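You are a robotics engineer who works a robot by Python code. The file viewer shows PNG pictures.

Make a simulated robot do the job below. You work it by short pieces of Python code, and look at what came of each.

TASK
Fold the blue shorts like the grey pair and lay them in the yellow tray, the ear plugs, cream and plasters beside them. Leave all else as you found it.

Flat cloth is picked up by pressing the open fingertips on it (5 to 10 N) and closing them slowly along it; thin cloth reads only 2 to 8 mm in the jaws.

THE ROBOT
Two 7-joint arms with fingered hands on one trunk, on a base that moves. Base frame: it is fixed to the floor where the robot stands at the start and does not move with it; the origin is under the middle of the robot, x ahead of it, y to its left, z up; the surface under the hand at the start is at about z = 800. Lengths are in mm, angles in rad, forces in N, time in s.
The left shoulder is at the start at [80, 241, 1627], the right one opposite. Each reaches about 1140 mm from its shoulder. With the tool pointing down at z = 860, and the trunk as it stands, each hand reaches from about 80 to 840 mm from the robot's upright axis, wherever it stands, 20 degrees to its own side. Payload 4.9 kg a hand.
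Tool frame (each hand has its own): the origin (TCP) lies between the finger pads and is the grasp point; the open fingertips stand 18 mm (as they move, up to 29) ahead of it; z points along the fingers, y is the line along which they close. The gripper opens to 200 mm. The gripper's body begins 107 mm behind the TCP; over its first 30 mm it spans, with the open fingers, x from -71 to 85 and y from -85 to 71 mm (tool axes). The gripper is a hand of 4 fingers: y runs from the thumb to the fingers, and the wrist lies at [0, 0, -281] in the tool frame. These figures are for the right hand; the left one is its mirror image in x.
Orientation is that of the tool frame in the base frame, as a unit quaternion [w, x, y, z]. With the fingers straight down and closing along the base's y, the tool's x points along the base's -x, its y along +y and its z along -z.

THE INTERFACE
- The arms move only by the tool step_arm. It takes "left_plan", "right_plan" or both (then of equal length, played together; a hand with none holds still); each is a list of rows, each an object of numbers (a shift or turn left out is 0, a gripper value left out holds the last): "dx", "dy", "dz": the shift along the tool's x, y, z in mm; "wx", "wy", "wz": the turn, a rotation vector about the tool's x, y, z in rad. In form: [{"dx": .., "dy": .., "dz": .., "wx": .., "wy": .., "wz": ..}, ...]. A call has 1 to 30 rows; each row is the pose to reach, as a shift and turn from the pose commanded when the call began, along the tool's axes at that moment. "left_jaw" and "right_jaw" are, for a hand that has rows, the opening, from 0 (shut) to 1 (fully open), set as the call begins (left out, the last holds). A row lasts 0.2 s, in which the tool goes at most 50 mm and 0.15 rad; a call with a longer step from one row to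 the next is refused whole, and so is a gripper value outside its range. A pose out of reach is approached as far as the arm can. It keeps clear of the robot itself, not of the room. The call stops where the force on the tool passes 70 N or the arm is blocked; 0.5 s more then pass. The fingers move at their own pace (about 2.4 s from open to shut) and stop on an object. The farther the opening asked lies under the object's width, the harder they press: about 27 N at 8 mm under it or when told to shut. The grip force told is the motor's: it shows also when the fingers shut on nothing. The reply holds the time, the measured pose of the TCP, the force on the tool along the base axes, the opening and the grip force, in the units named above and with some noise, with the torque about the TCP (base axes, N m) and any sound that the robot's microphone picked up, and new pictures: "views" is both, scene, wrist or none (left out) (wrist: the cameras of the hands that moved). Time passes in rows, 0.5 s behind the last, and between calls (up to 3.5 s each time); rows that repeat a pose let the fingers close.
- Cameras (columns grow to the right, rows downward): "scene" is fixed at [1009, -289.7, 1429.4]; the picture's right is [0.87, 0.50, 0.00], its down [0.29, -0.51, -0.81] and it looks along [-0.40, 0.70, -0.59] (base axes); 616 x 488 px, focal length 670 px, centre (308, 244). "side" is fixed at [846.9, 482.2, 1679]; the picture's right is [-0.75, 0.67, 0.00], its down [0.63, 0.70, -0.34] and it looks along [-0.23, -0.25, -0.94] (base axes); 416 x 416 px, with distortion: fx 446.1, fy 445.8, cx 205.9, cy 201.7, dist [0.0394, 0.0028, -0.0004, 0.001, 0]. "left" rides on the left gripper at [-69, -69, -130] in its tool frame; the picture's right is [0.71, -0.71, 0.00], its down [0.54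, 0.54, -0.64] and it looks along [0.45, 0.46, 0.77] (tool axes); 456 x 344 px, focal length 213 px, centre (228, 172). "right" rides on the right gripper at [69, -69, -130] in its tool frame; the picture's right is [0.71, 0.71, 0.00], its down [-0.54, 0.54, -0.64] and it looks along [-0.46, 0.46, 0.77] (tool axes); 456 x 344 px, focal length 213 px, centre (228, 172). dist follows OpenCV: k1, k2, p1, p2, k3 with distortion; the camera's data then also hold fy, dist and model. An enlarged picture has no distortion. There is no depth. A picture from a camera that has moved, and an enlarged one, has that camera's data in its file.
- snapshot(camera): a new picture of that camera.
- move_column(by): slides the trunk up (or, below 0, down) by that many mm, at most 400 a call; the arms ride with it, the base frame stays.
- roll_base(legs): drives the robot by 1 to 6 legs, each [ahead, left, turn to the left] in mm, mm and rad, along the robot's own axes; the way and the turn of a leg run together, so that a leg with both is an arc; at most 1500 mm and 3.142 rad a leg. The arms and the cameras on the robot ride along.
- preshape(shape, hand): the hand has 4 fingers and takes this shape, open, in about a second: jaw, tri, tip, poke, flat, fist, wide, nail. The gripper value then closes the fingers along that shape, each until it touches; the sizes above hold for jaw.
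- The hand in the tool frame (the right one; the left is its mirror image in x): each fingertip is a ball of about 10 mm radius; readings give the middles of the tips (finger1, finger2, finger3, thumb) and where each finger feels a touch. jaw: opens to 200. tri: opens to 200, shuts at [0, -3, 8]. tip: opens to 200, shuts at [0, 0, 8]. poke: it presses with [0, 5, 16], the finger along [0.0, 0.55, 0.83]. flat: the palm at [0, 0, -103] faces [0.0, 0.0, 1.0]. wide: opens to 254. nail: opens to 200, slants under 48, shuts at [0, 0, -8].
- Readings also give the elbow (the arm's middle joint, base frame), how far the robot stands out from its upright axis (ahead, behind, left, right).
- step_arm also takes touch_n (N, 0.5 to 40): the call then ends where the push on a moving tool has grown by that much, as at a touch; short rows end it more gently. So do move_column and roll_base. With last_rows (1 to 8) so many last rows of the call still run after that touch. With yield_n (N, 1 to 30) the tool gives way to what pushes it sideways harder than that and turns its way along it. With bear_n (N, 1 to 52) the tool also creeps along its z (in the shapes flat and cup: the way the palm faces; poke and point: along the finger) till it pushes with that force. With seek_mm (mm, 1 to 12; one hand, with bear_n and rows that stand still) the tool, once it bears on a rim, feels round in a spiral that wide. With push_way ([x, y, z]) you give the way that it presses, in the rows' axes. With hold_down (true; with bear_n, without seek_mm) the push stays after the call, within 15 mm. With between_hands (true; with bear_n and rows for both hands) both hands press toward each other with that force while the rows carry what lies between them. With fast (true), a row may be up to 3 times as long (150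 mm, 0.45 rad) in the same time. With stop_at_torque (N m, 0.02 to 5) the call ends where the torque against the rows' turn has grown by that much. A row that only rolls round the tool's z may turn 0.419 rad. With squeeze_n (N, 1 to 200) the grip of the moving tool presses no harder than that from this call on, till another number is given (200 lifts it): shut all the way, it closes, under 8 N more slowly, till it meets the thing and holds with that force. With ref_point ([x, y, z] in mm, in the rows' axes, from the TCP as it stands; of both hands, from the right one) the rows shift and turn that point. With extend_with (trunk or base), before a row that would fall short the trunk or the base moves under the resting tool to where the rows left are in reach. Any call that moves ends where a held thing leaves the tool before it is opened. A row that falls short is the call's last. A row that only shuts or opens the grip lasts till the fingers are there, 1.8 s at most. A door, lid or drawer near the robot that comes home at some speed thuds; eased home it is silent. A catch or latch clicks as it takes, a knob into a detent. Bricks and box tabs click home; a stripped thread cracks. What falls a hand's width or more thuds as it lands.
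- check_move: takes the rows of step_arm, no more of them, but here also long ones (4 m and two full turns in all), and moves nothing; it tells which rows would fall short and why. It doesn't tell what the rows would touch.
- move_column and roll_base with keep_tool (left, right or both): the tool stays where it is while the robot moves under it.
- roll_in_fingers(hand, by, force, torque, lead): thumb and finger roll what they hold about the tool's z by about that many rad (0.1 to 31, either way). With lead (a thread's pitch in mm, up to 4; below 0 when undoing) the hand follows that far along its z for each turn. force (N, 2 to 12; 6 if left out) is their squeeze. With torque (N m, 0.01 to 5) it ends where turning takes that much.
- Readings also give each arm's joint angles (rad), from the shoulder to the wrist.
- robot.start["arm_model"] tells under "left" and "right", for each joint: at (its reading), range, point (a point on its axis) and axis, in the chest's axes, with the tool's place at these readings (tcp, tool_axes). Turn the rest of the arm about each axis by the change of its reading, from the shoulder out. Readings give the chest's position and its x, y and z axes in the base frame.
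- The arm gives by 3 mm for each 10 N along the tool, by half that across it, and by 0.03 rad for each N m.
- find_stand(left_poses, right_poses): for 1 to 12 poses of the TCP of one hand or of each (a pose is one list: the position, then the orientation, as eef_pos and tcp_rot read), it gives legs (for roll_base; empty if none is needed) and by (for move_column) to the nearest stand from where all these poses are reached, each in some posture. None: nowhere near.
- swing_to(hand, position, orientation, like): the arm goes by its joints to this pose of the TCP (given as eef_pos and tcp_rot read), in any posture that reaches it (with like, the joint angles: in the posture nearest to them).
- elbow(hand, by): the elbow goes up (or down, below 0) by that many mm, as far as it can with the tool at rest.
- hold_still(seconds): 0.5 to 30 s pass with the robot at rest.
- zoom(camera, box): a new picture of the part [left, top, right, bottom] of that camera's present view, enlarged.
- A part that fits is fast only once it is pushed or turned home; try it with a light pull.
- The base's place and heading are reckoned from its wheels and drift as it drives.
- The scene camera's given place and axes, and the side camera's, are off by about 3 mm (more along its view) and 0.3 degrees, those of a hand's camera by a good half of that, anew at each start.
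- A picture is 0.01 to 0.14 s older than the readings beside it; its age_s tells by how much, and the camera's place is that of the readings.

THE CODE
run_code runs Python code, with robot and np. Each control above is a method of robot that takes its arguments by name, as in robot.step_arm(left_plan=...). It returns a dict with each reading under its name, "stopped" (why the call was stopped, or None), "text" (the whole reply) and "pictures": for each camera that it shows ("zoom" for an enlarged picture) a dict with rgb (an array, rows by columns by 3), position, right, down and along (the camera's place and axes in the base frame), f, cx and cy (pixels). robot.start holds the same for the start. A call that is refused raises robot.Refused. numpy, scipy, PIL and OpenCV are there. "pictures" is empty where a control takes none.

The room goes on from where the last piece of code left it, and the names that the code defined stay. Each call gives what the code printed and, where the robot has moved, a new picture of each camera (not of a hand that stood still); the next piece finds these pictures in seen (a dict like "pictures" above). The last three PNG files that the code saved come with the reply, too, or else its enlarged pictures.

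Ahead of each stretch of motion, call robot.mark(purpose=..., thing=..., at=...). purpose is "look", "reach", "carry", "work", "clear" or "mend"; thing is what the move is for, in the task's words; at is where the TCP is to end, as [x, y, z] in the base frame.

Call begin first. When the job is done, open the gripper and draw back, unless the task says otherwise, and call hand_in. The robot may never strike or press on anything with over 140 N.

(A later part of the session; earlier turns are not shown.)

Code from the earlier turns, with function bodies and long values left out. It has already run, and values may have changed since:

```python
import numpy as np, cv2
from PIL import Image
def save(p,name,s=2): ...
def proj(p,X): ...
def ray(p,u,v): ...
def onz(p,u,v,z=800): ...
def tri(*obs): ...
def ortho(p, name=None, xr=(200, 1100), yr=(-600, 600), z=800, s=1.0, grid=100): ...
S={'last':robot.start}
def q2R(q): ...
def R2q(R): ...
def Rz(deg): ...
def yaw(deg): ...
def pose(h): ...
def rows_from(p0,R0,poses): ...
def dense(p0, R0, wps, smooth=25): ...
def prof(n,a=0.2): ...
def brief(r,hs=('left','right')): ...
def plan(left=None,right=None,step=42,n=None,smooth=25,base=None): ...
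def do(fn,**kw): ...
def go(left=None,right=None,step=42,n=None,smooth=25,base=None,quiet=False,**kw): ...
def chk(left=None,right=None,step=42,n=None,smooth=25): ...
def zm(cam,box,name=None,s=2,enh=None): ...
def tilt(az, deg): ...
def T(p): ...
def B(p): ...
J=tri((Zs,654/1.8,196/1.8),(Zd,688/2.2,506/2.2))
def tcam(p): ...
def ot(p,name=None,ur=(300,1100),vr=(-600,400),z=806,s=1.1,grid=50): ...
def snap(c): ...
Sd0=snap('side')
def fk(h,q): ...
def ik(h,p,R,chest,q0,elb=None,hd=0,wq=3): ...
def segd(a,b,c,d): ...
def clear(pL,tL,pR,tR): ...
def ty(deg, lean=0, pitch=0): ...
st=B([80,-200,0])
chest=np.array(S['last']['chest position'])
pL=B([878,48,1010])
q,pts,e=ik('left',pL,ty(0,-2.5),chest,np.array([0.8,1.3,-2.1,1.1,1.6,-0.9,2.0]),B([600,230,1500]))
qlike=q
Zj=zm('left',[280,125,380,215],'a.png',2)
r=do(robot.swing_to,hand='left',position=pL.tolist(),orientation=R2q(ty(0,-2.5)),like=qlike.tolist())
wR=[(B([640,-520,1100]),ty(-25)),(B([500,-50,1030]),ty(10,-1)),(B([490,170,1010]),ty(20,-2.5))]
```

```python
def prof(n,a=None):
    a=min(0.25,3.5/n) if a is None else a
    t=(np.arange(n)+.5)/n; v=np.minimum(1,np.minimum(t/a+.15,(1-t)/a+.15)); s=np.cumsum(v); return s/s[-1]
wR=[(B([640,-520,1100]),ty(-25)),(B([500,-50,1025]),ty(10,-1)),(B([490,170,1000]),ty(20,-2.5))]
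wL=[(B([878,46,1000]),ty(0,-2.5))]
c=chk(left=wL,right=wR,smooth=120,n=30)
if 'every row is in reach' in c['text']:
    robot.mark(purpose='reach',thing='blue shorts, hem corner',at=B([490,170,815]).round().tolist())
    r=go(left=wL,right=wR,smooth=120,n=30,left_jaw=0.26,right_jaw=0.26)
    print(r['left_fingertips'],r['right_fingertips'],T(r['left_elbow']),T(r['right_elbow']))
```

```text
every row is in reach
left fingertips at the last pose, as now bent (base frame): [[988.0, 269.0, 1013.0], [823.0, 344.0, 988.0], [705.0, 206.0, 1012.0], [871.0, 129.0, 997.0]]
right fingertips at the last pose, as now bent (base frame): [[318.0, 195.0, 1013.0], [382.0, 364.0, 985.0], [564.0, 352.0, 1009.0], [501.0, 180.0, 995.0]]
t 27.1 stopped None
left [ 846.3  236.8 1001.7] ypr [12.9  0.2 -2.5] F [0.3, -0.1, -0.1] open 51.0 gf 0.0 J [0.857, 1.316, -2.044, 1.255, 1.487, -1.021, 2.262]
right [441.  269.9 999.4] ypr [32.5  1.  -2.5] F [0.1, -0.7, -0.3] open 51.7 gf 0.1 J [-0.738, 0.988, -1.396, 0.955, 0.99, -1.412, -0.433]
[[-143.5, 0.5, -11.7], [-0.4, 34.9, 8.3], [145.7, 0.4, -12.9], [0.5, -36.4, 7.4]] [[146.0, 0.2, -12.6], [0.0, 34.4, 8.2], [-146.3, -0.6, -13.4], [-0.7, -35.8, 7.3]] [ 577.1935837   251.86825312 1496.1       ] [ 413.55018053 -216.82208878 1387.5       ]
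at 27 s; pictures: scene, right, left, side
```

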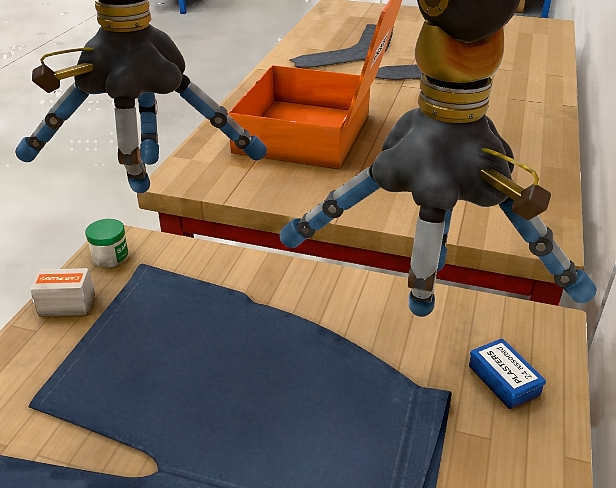

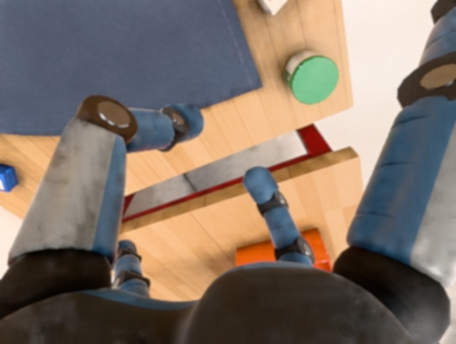

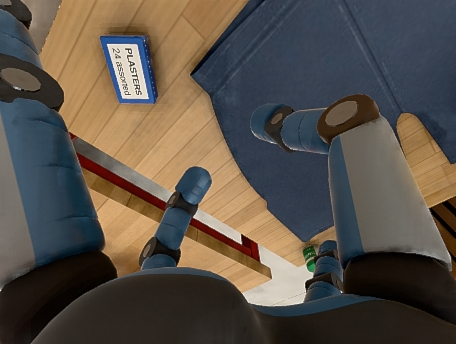

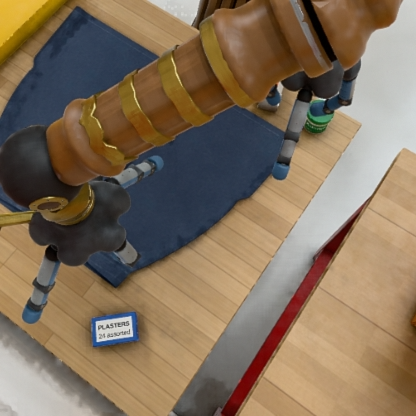

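```python
robot.mark(purpose='reach',thing='blue shorts, left edge',at=B([490,170,870]).round().tolist())
r=do(robot.move_column,by=-130);brief(r)
def tips(h,r=None):
    r=r or S['last'];return np.array(r[h+'_eef_pos'])+q2R(r[h+'_tcp_rot']).apply(r[h+'_fingertips'])
print(T(tips('left')).round(),T(tips('right')).round())
def marks(p,pts,name,s=2):
    a=cv2.resize(np.asarray(p['rgb']).astype(np.uint8),None,fx=s,fy=s,interpolation=cv2.INTER_CUBIC)
    for uv in proj(p,np.array(pts))[0]: cv2.drawMarker(a,(int(uv[0]*s),int(uv[1]*s)),(255,0,0),cv2.MARKER_CROSS,12,1)
    Image.fromarray(a).save(name)
sc=snap('scene');cl=snap('left');cr=snap('right')
marks(sc,np.r_[tips('left'),tips('right')],'a.png')
ot(cl,'b.png',ur=(750,1080),vr=(-100,230),z=808,s=2.5);ot(cr,'c.png',ur=(320,650),vr=(20,350),z=806,s=2.5);
```

```text
t 29.2 stopped None
left [846.7 236.3 870.9] ypr [12.9  0.2 -2.5] F [-0.1, -0.2, -0.1] open 51.0 gf 0.0 J [0.853, 1.316, -2.047, 1.251, 1.492, -1.018, 2.26]
right [439.9 270.6 869.1] ypr [32.5  1.  -2.5] F [0.4, 0.4, -0.1] open 51.7 gf 0.1 J [-0.738, 0.997, -1.415, 0.951, 1.007, -1.403, -0.429]
[[1021.   46.  882.]
 [ 878.   79.  861.]
 [ 732.   45.  884.]
 [ 878.    8.  865.]] [[351. 119. 884.]
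 [477. 199. 859.]
 [626. 217. 880.]
 [501. 134. 863.]]
at 29 s; pictures: scene, right, left, side, a.png, b.png, c.png
```

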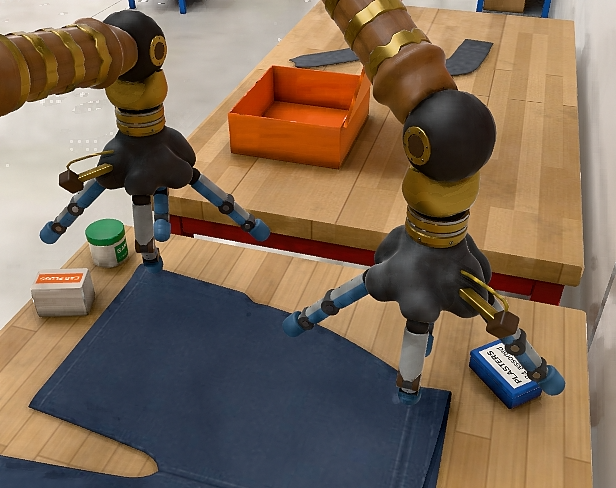

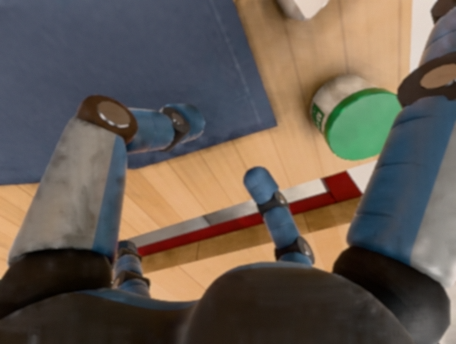

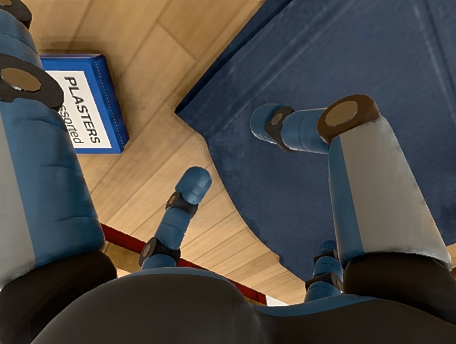

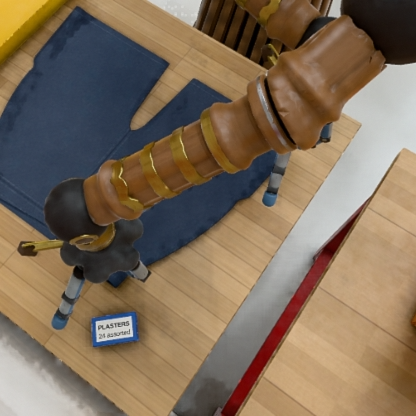

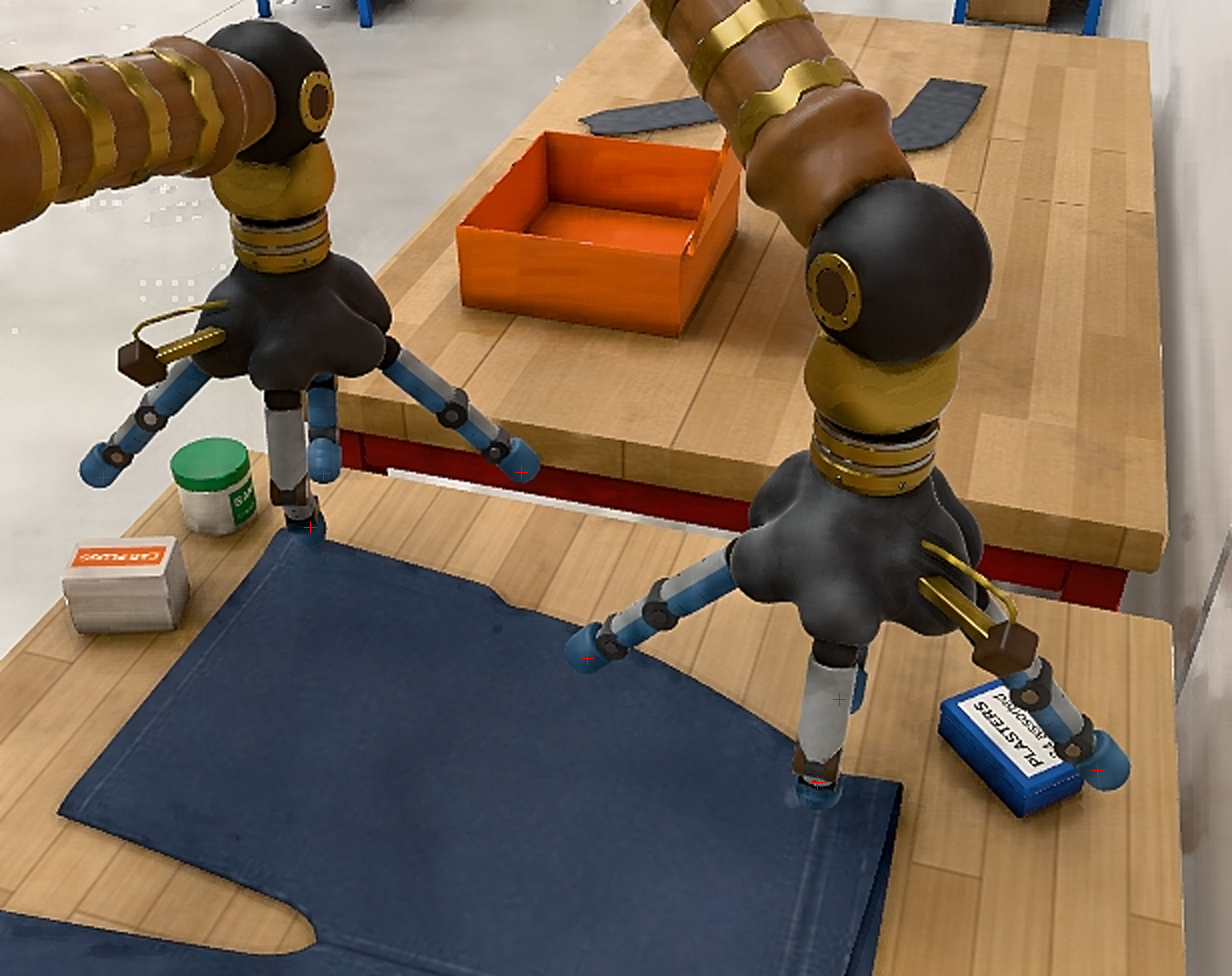

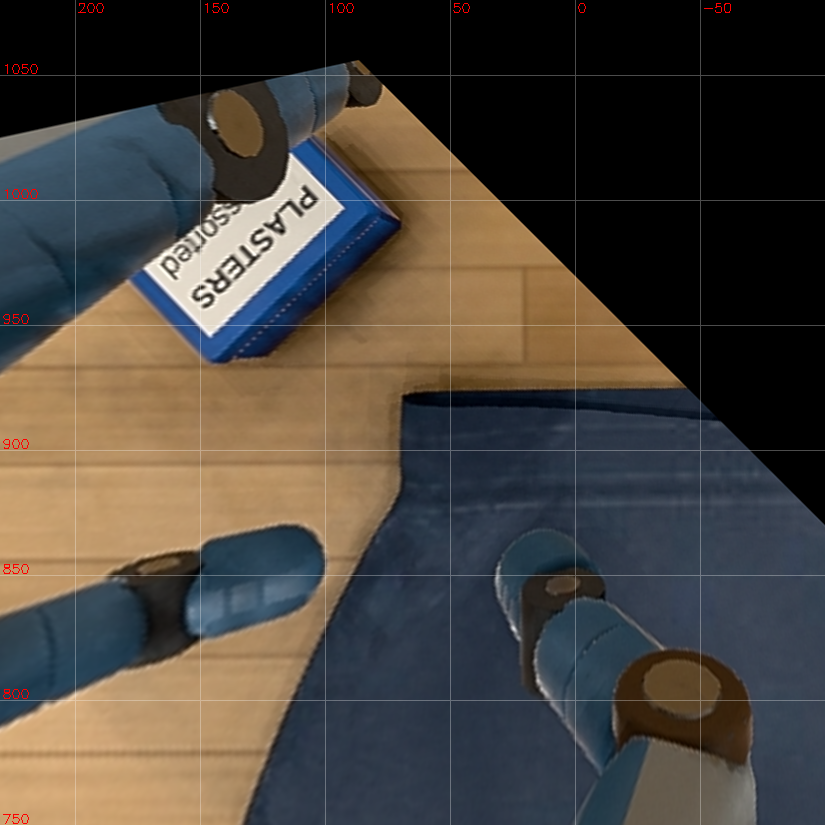

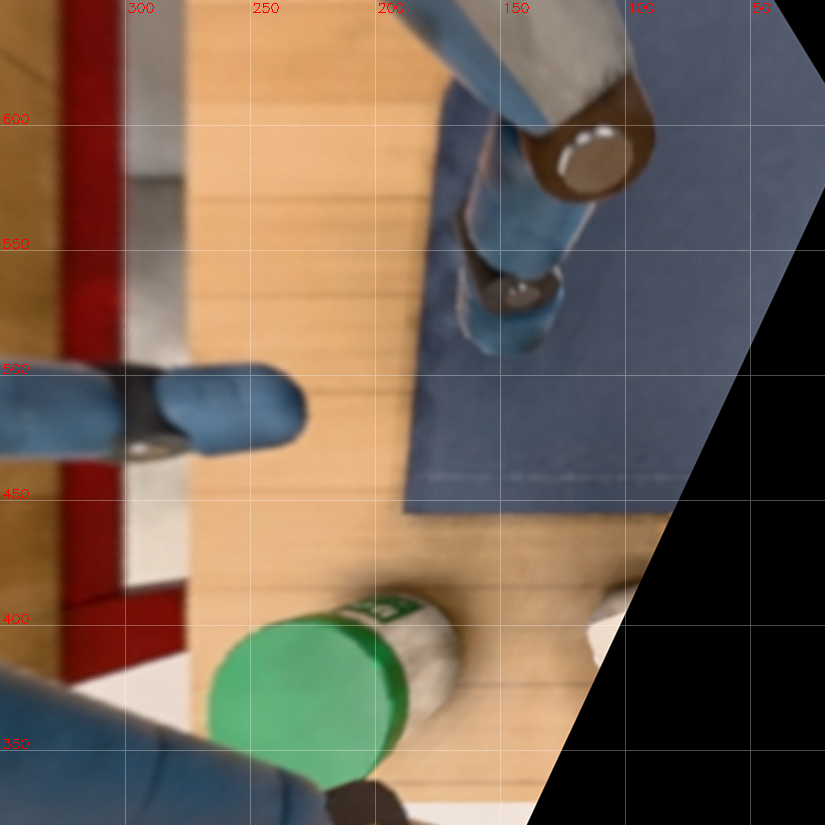

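```python
robot.mark(purpose='reach',thing='blue shorts, left edge',at=B([489,170,822]).round().tolist())
r=go(left=[(B([876,54,834]),ty(-10,-2.5))],right=[(B([489,170,833]),ty(20,-2.5))],n=4)
still=lambda n:[{'dx':0} for _ in range(n)]
r=do(robot.step_arm,left_plan=still(7),right_plan=still(7),bear_n=7,views='both');print(r['text'])
print(T(tips('left')).round(),T(tips('right')).round())
```

```text
t 30.5 stopped None
left [844.9 244.9 834.9] ypr [ 2.7 -0.6 -2.4] F [-0.4, -0.3, -0.5] open 51.0 gf 0.0 J [0.845, 1.258, -2.056, 1.178, 1.47, -0.984, 2.044]
right [439.8 275.4 832.9] ypr [32.5  1.  -2.3] F [0.1, 0.1, -0.1] open 51.7 gf 0.0 J [-0.805, 0.976, -1.395, 0.817, 1.005, -1.332, -0.485]
time: 32.4
left_eef_pos: [844.0, 246.0, 819.8]
left_tcp_rot: [0.006, -0.023, 1.0, -0.017]
left_force: [-0.1, 1.7, 6.6]
left_mean force: [-0.04, 0.31, 1.77]
left_ft_torque: [0.17, 0.06, 0.0]
left_opening: 51.7
left_grasp_force: 0.0
left_shape: tip
left_fingertips: [[-143.5, 0.5, -11.7], [1.6, 35.5, 8.5], [145.7, 0.4, -12.9], [0.5, -36.4, 7.4]]
left_touch: [-, [3.2, 32.9, 19.3], -, -]
left_joint angles: [0.829, 1.232, -2.053, 1.136, 1.457, -0.976, 2.03]
left_elbow: [502.9, 354.9, 1328.5]
right_eef_pos: [439.2, 274.6, 818.3]
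right_tcp_rot: [-0.003, -0.281, 0.959, -0.02]
right_force: [-0.4, 0.7, 6.4]
right_mean force: [-0.06, 0.38, 2.24]
right_ft_torque: [0.22, 0.1, 0.06]
right_opening: 51.5
right_grasp_force: 0.1
right_shape: tip
right_fingertips: [[146.0, 0.2, -12.6], [0.8, 33.6, 7.1], [-146.3, -0.6, -13.4], [-0.7, -35.8, 7.3]]
right_touch: [-, [-5.2, 32.0, 19.1], -, -]
right_joint angles: [-0.824, 0.963, -1.386, 0.77, 1.005, -1.297, -0.51]
right_elbow: [423.6, -108.7, 1247.2]
left joints allow a turn about the tool's z of: [4.887, -1.047]
right joints allow a turn about the tool's z of: [3.665, -2.443]
trunk travel left (down, up): [-513.0, 327.0]
robot x, y, heading: [122.1, -167.4, 0.007]
stands out: [884.0, 300.0, 603.0, 347.0]
chest position: [124.5, -163.4, 1497.7]
chest axes: [[1.0, 0.0047, -0.0032], [-0.0048, 1.0, -0.003], [0.0032, 0.003, 1.0]]
[[1019.   30.  833.]
 [ 882.   89.  810.]
 [ 734.   81.  831.]
 [ 871.   18.  814.]] [[352. 122. 833.]
 [477. 202. 810.]
 [627. 221. 829.]
 [502. 138. 812.]]
at 32 s; pictures: scene, right, left, side
```

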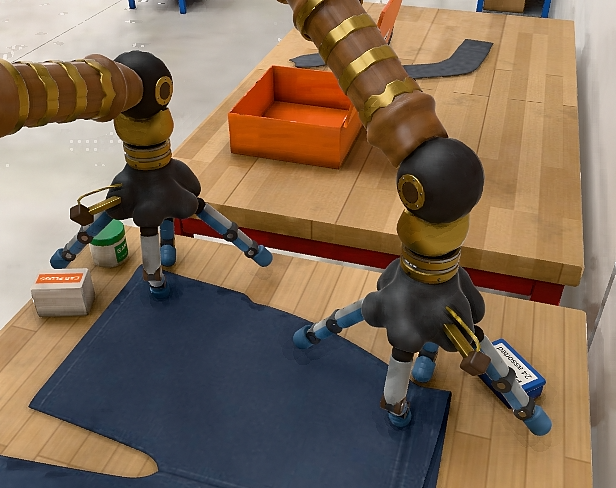

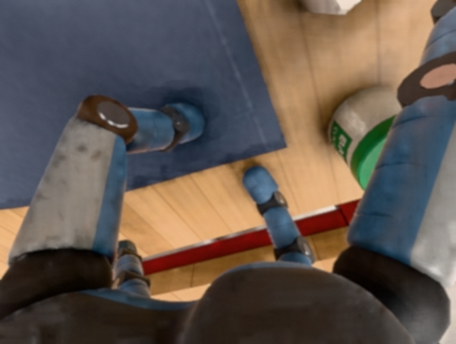

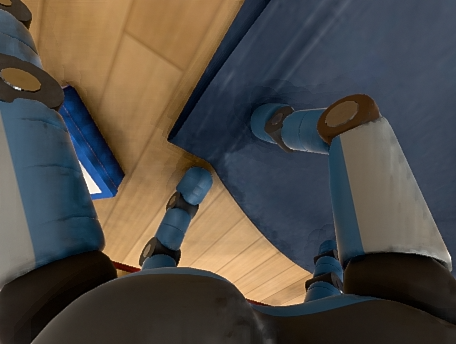

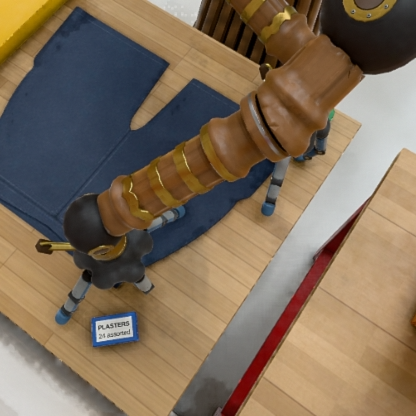

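```python
def rotrows(h,Rt,n,hold=0):
    p,R=pose(h);w=(R.inv()*Rt).as_rotvec()
    return [dict(wx=float(w[0]*min(1,(i+1)/n)),wy=float(w[1]*min(1,(i+1)/n)),wz=float(w[2]*min(1,(i+1)/n))) for i in range(n+hold)]
robot.mark(purpose='reach',thing='blue shorts, left edge',at=B([489,170,818]).round().tolist())
r=do(robot.step_arm,left_plan=rotrows('left',ty(-10,0.3),2,2),right_plan=rotrows('right',ty(20,0),2,2),bear_n=8)
brief(r)
for h in('left','right'): print(r.get(h+'_touch'),r[h+'_ft_torque'],T(tips(h)).round(1)[[1,3]])
```

```text
t 33.7 stopped None
left [844.7 241.8 820.8] ypr [ 2.9  0.  -0.2] F [-0.4, -0.1, 8.7] open 52.2 gf 0.0 J [0.806, 1.236, -2.059, 1.126, 1.447, -0.997, 2.056]
right [439.7 274.6 819. ] ypr [32.6 -0.3 -0.2] F [-0.2, 0.0, 7.2] open 53.1 gf 0.1 J [-0.782, 0.948, -1.396, 0.833, 0.979, -1.279, -0.489]
[None, [0.2, 34.3, 19.6], None, None] [-0.06, 0.0, 0.02] [[883.2  85.9 812.9]
 [870.7  16.4 813.1]]
[None, [0.2, 33.1, 18.7], None, None] [0.07, 0.13, 0.03] [[476.4 204.1 810.8]
 [501.5 139.2 811.1]]
at 34 s; pictures: scene, side
```

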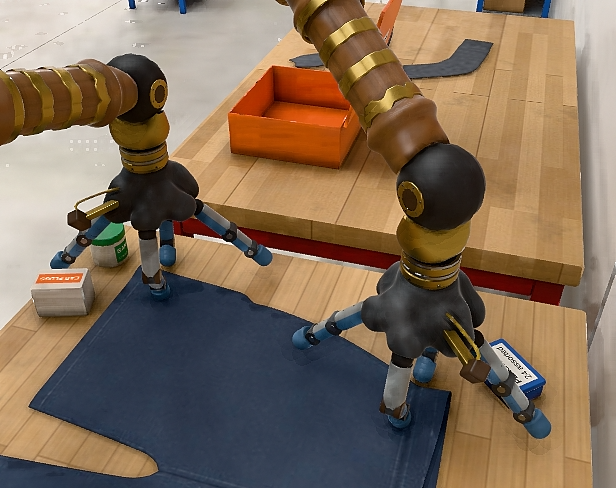

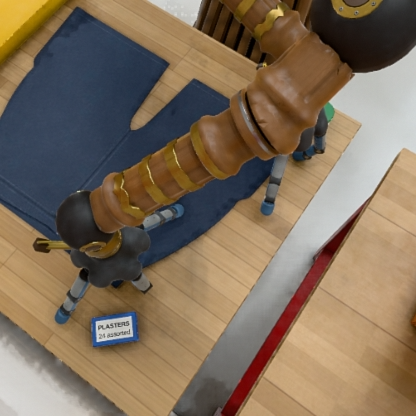

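```python
robot.mark(purpose='work',thing='blue shorts, pinch the left edge',at=B([489,170,818]).round().tolist())
r=do(robot.step_arm,left_plan=still(8),right_plan=still(8),bear_n=7,left_jaw=0,right_jaw=0,squeeze_n=7,views='wrist')
brief(r)
for h in('left','right'): print(r.get(h+'_touch'),r[h+'_ft_torque'],T(tips(h)).round(1)[[1,3]])
zm('left',[128,80,328,230],'a.png',2);zm('right',[128,80,328,230],'b.png',2);
```

```text
t 36.6 stopped None
left [845.2 242.7 818.5] ypr [ 2.6  0.  -0.3] F [-2.5, -1.0, 4.5] open 11.0 gf 6.6 J [0.812, 1.236, -2.061, 1.134, 1.44, -0.993, 2.058]
right [441.8 272.6 818.9] ypr [32.8 -0.1 -0.4] F [1.8, -1.4, 1.9] open 12.8 gf 6.9 J [-0.78, 0.948, -1.396, 0.836, 0.977, -1.283, -0.489]
None [-0.06, 0.02, -0.02] [[877.2  51.7 813.3]
 [873.8  29.7 811.7]]
None [-0.05, -0.04, 0.02] [[492.  166.3 812.9]
 [498.8 146.4 813.3]]
at 37 s; pictures: scene, right, left, side, a.png, b.png
```

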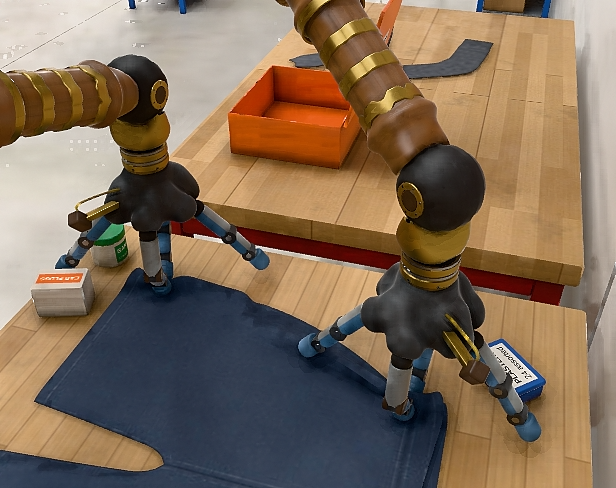

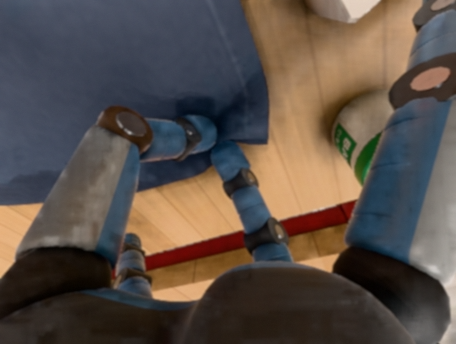

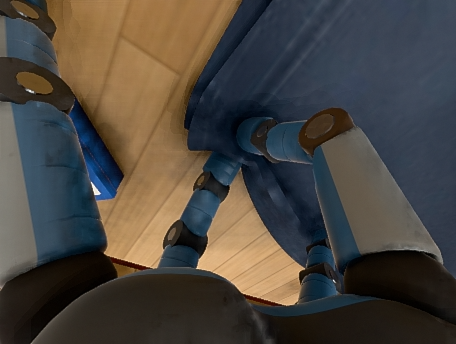

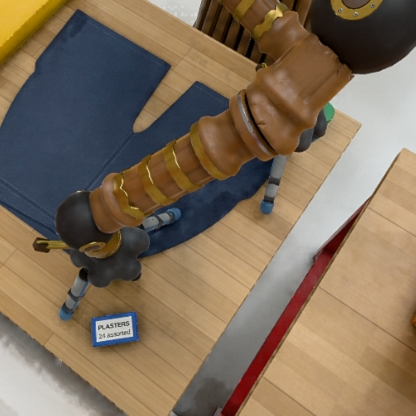

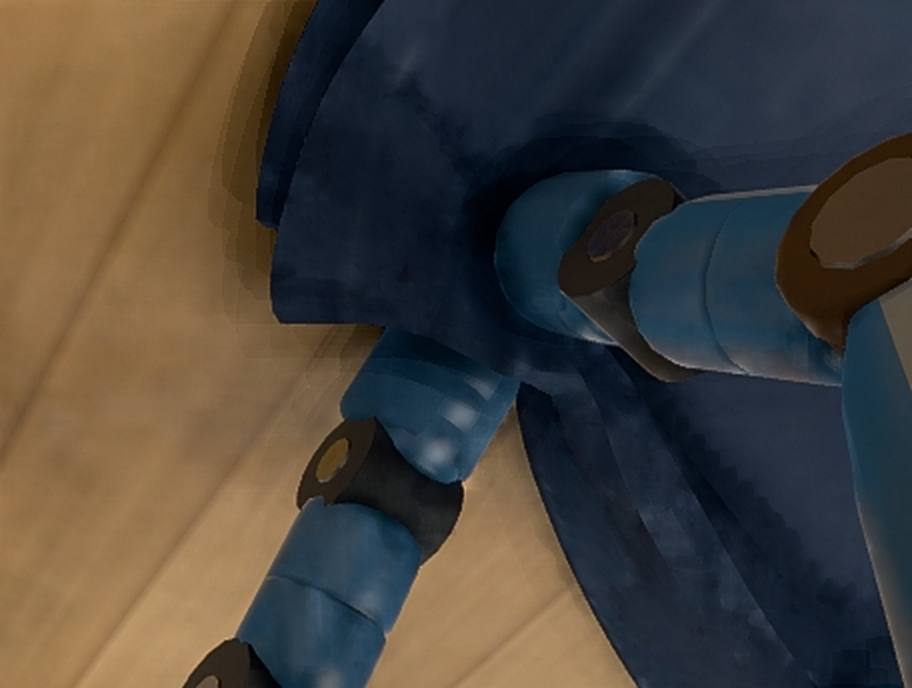

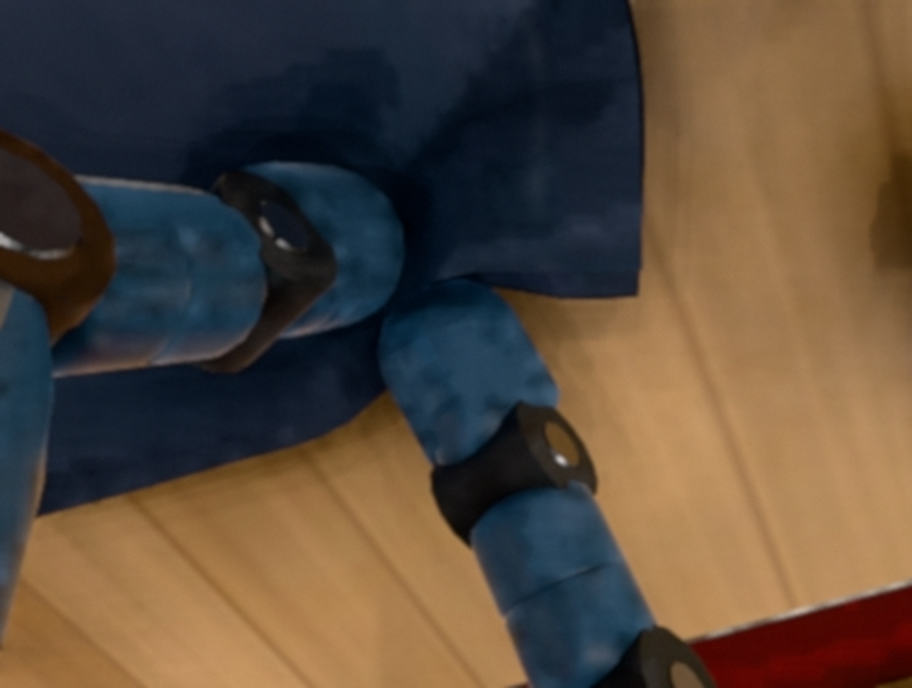

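```python
print(r['left_fingertips'],r['right_fingertips']);print(T(tips('left')).round(),T(tips('right')).round())
r=do(robot.step_arm,left_plan=still(3),right_plan=still(3),left_jaw=0,right_jaw=0,squeeze_n=20);brief(r)
print(r['left_fingertips'],r['right_fingertips']);print(T(tips('left')).round(),T(tips('right')).round())
```

```text
[[-133.8, -0.3, -3.2], [0.8, 0.7, 5.2], [136.6, 0.1, -5.7], [0.3, -21.6, 6.9]] [[139.3, 0.6, -7.9], [-0.1, -2.7, 6.0], [-138.8, -0.3, -7.9], [0.3, -23.7, 5.8]]
[[1010.   27.  822.]
 [ 877.   52.  813.]
 [ 743.   75.  824.]
 [ 874.   30.  812.]] [[360. 122. 826.]
 [492. 166. 813.]
 [621. 216. 827.]
 [499. 146. 813.]]
t 37.7 stopped None
left [844.  243.5 818.7] ypr [ 2.5 -0.2 -0.3] F [-1.0, -1.7, 3.4] open 11.5 gf 19.8 J [0.812, 1.236, -2.061, 1.136, 1.438, -0.991, 2.061]
right [441.  273.6 818.1] ypr [32.9 -0.1 -0.4] F [1.5, -1.2, 2.2] open 11.8 gf 20.0 J [-0.78, 0.948, -1.396, 0.838, 0.976, -1.283, -0.487]
[[-115.8, -0.9, 6.2], [0.8, 0.7, 5.2], [123.2, -0.3, 3.3], [-0.2, -20.7, 5.9]] [[117.2, 0.2, 6.7], [0.1, -2.5, 6.0], [-117.3, -0.2, 6.2], [0.1, -23.0, 4.8]]
[[991.  31. 813.]
 [876.  53. 813.]
 [756.  73. 815.]
 [873.  32. 813.]] [[380. 130. 811.]
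 [491. 168. 812.]
 [601. 210. 812.]
 [498. 148. 813.]]
at 38 s; pictures: scene, side
```

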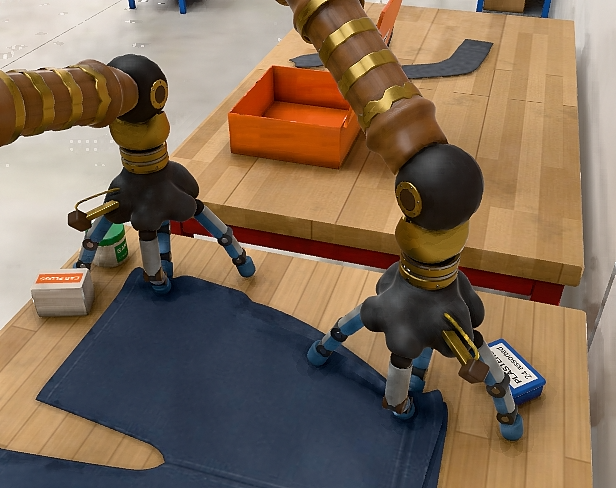

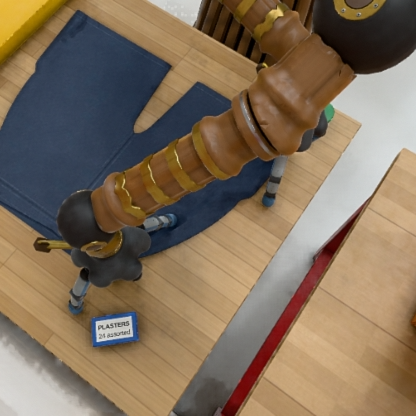

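```python
pl,_=pose('left');pr,_=pose('right');print(T(pl),T(pr))
robot.mark(purpose='work',thing='blue shorts, fold the left half over the right',at=B([495,-400,835]).round().tolist())
r=go(left=[(B([877,46,872]),ty(-10,0))],right=[(B([490,162,898]),ty(20,0))],n=6,views='both')
print(r['left_fingertips'],r['right_fingertips'])
ot(r['pictures']['side'],'a.png',z=803)
zm('scene',[20,200,480,488],'b.png',2);
```

```text
[876.88370585  51.99246498 818.7       ] [490.36065539 169.9540751  818.1       ]
t 39.4 stopped None
left [846.3 240.3 871.1] ypr [2.5 0.1 0.2] F [-1.3, -0.6, -1.5] open 10.5 gf 20.1 J [0.841, 1.316, -2.046, 1.257, 1.443, -1.051, 2.124]
right [442.  264.5 897.6] ypr [32.6 -0.3  0.2] F [2.1, -0.7, 0.0] open 11.7 gf 19.7 J [-0.649, 0.976, -1.388, 1.11, 0.955, -1.449, -0.398]
[[-115.8, -0.9, 6.2], [0.8, 0.7, 5.2], [115.4, 0.3, 5.4], [-0.2, -20.7, 5.9]] [[115.8, -0.1, 5.3], [0.1, -2.5, 6.0], [-116.0, -0.1, 6.6], [-0.4, -22.8, 7.2]]
Traceback (most recent call last):
  File "code23", line 6, in <module>
    ot(r['pictures']['side'],'a.png',z=803)
       ~~~~~~~~~~~~~^^^^^^^^
KeyError: 'side'
at 39 s; pictures: scene, right, left, side
```

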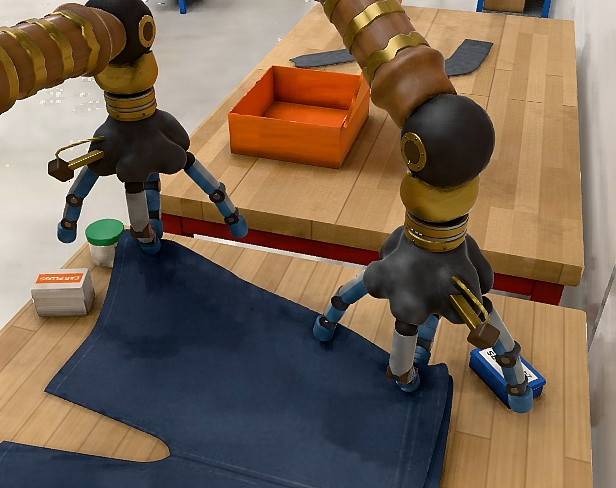

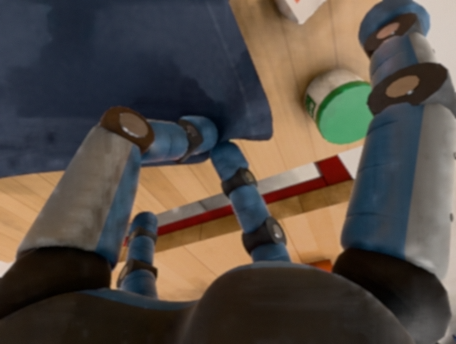

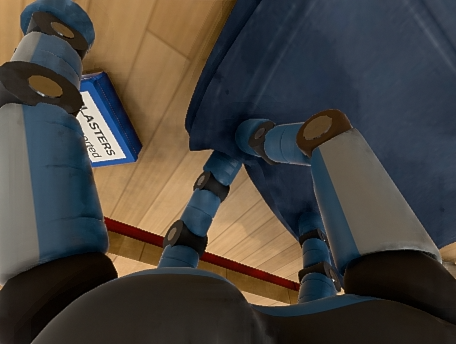

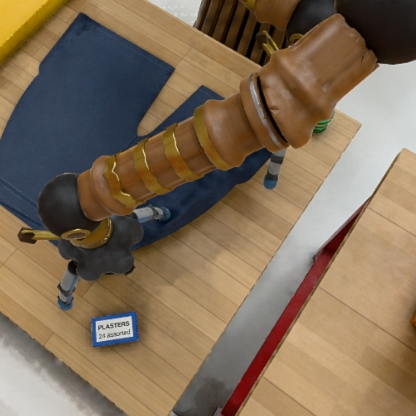

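```python
sd=snap('side');ot(sd,'a.png',z=804)
zm('scene',[20,200,480,488],'b.png',2);
print('crotch',T(onz(sd,138,135.5,804)),T(onz(Sd0,131.2,130,804)))
```

```text
crotch [ 636.9501666 -109.8499359  804.       ] [ 634.9942918  -130.49477721  804.        ]
at 40 s; pictures: a.png, b.png
```

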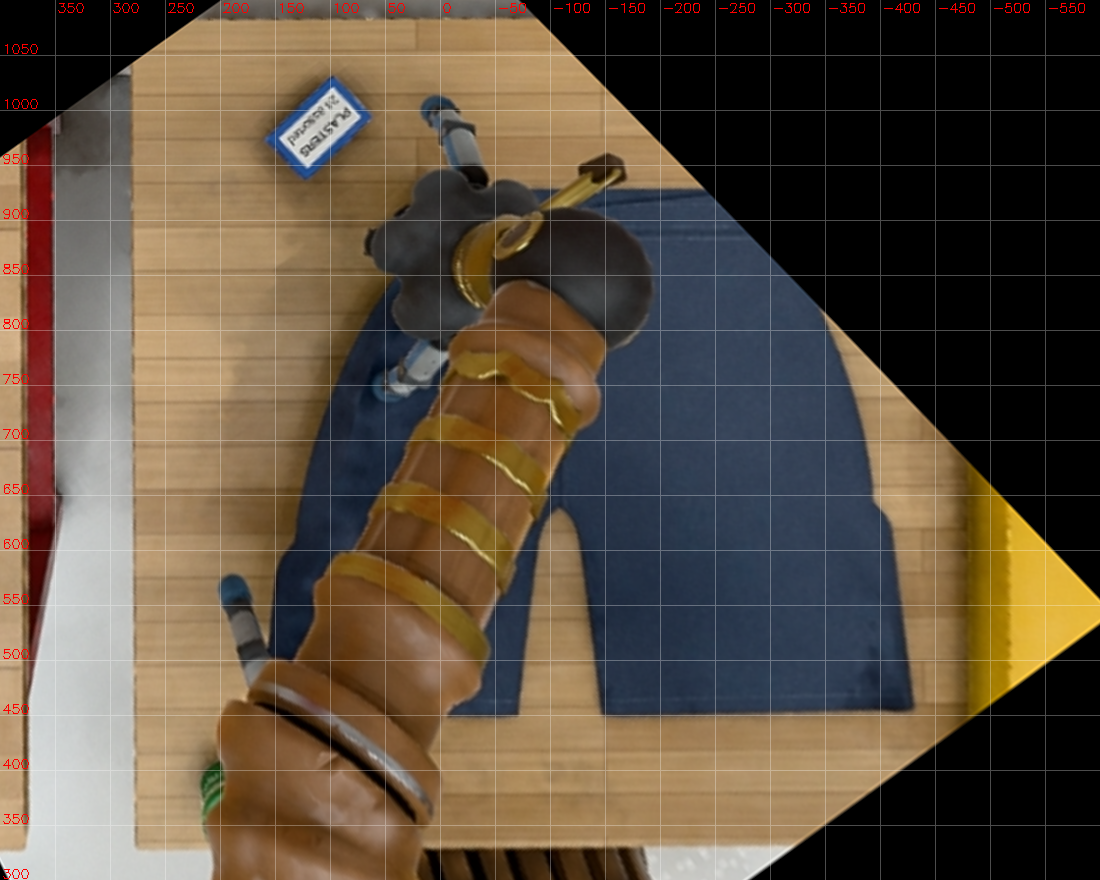

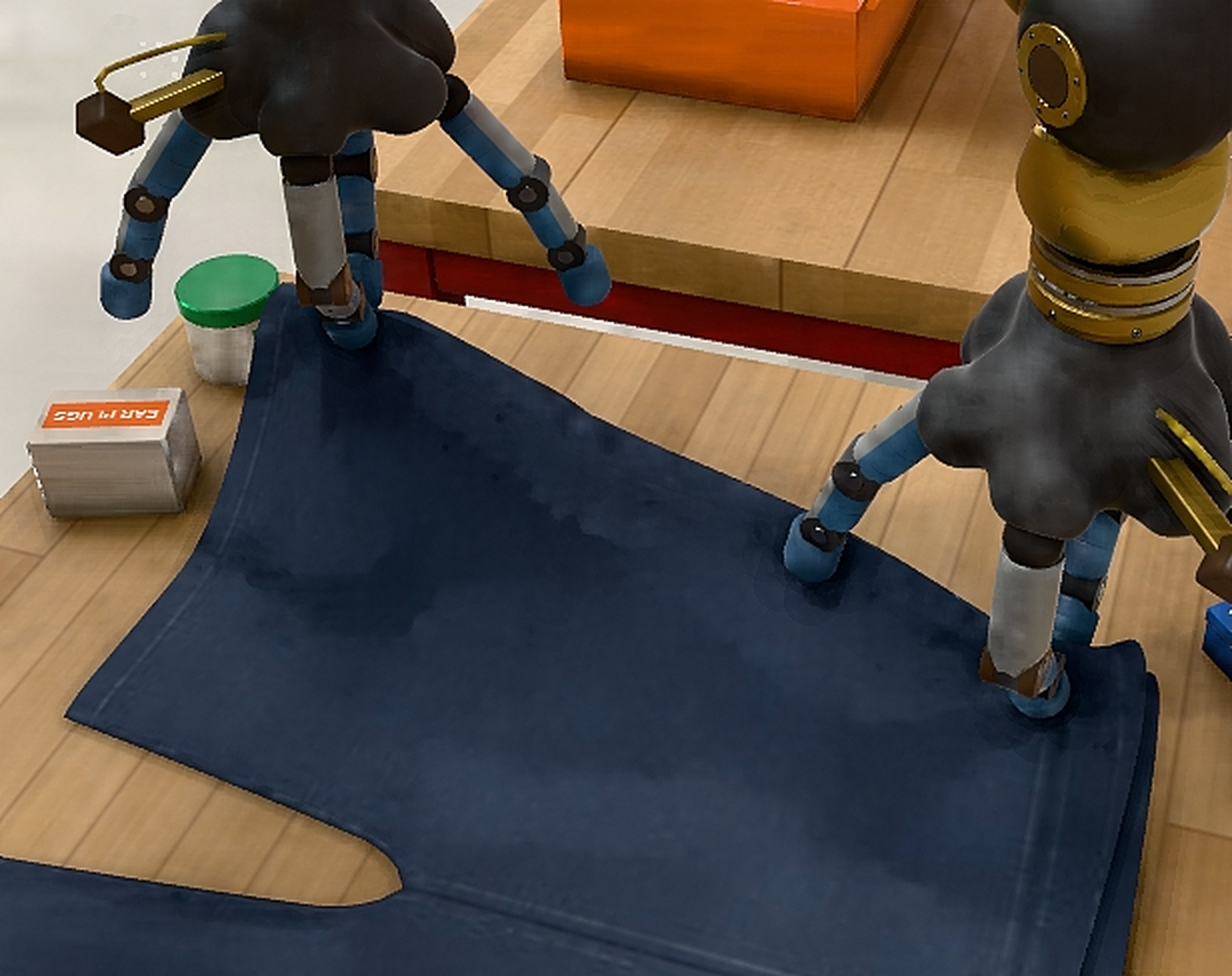

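```python
PIN=np.array([0,-11,6.])
def tcp_for(pin_t,R): return B(pin_t)-R.apply(PIN)
def pin(h):
    p,R=pose(h);return T(p+R.apply(PIN))
print(pin('left'),pin('right'))
vc=-110
def arcpose(h,s):
    # s 0..1 along the whole fold
    if h=='left': u0,u1,r0,r1,t0,t1,y0,y1,ln=875,879,157,160,22.5,170,-10,22,12
    else: u0,u1,r0,r1,t0,t1,y0,y1,ln=494,502,276,276,18.5,174,20,5,28
    th=np.radians(t0+(t1-t0)*s); rr=(r0+(r1-r0)*s)*(1-0.07*np.sin(np.pi*s))
    R=ty(y0+(y1-y0)*s,ln*min(1,s*(2.2 if h=='right' else 1.3)))
    return tcp_for([u0+(u1-u0)*s,vc+rr*np.cos(th),805+rr*np.sin(th)],R),R
def rows2(L,Rr):
    d={}
    if L is not None: d['left_plan']=rows_from(*pose('left'),L)
    if Rr is not None: d['right_plan']=rows_from(*pose('right'),Rr)
    return d
ss=prof(28)
c=robot.check_move(**rows2([arcpose('left',s) for s in ss],[arcpose('right',s) for s in ss]));print(c['text'])
ss=prof(20)*0.78
if 'every row is in reach' in c['text']:
    r=do(robot.step_arm,**rows2([arcpose('left',s) for s in ss],[arcpose('right',s) for s in ss]));brief(r)
    print(pin('left'),pin('right'),T(r['left_elbow']),T(r['right_elbow']))
```

```text
[876.47286355  37.56424937 865.05559771] [493.10773771 150.54120388 891.57023694]
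every row is in reach
left fingertips at the last pose, as now bent (base frame): [[1006.0, 4.0, 844.0], [910.0, -62.0, 835.0], [815.0, -127.0, 826.0], [923.0, -78.0, 831.0]]
right fingertips at the last pose, as now bent (base frame): [[461.0, -289.0, 835.0], [573.0, -257.0, 838.0], [683.0, -220.0, 843.0], [578.0, -274.0, 828.0]]
t 44.8 stopped None
left [899.5 -19.  916.3] ypr [27.7 -3.  11.7] F [-1.1, 0.6, -0.7] open 10.4 gf 19.8 J [0.291, 1.326, -1.957, 1.047, 1.428, -1.3, 2.906]
right [ 553.1 -186.5  988.2] ypr [20.  -3.5 27.9] F [0.6, -0.1, -1.2] open 11.9 gf 20.6 J [1.11, 0.813, -1.904, 2.19, 1.073, -1.393, -0.801]
[ 876.20693314 -225.4072446   908.20915816] [ 500.07753255 -310.3185678   977.77458955] [ 642.52537354   24.13367684 1375.9       ] [ 221.94421891 -739.99798222 1184.7       ]
at 45 s; pictures: scene, right, left, side
```

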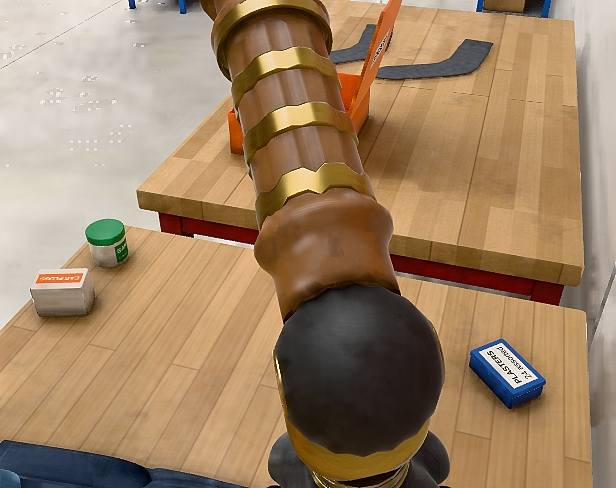

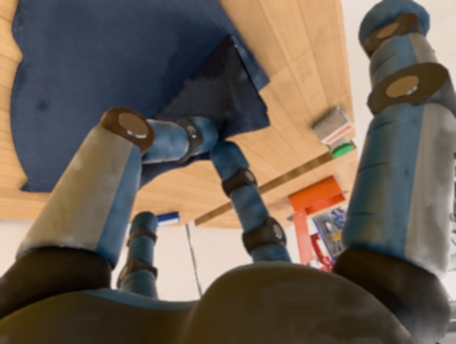

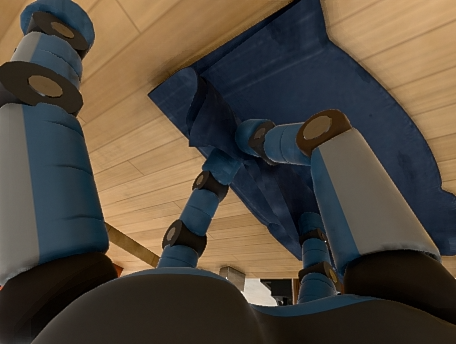

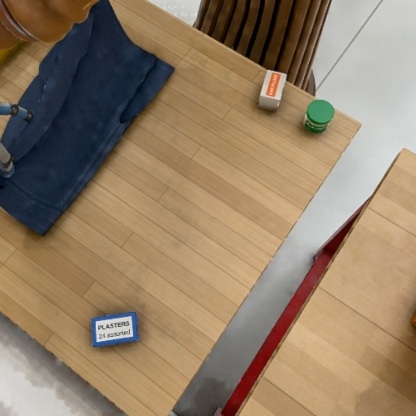

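```python
zs=zm('side',[0,20,220,240],'a.png',2.4,(10,170))
cl=snap('left');cr=snap('right')
im=np.concatenate([ot(cl,None,ur=(380,1000),vr=(-500,-30),z=804,s=1.3),ot(cr,None,ur=(380,1000),vr=(-500,-30),z=804,s=1.3)],1);Image.fromarray(im).save('b.png')
ot(zs,'c.png',ur=(380,1000),vr=(-500,-30),z=808,s=1.5);
```

```text
at 45 s; pictures: a.png, b.png, c.png
```

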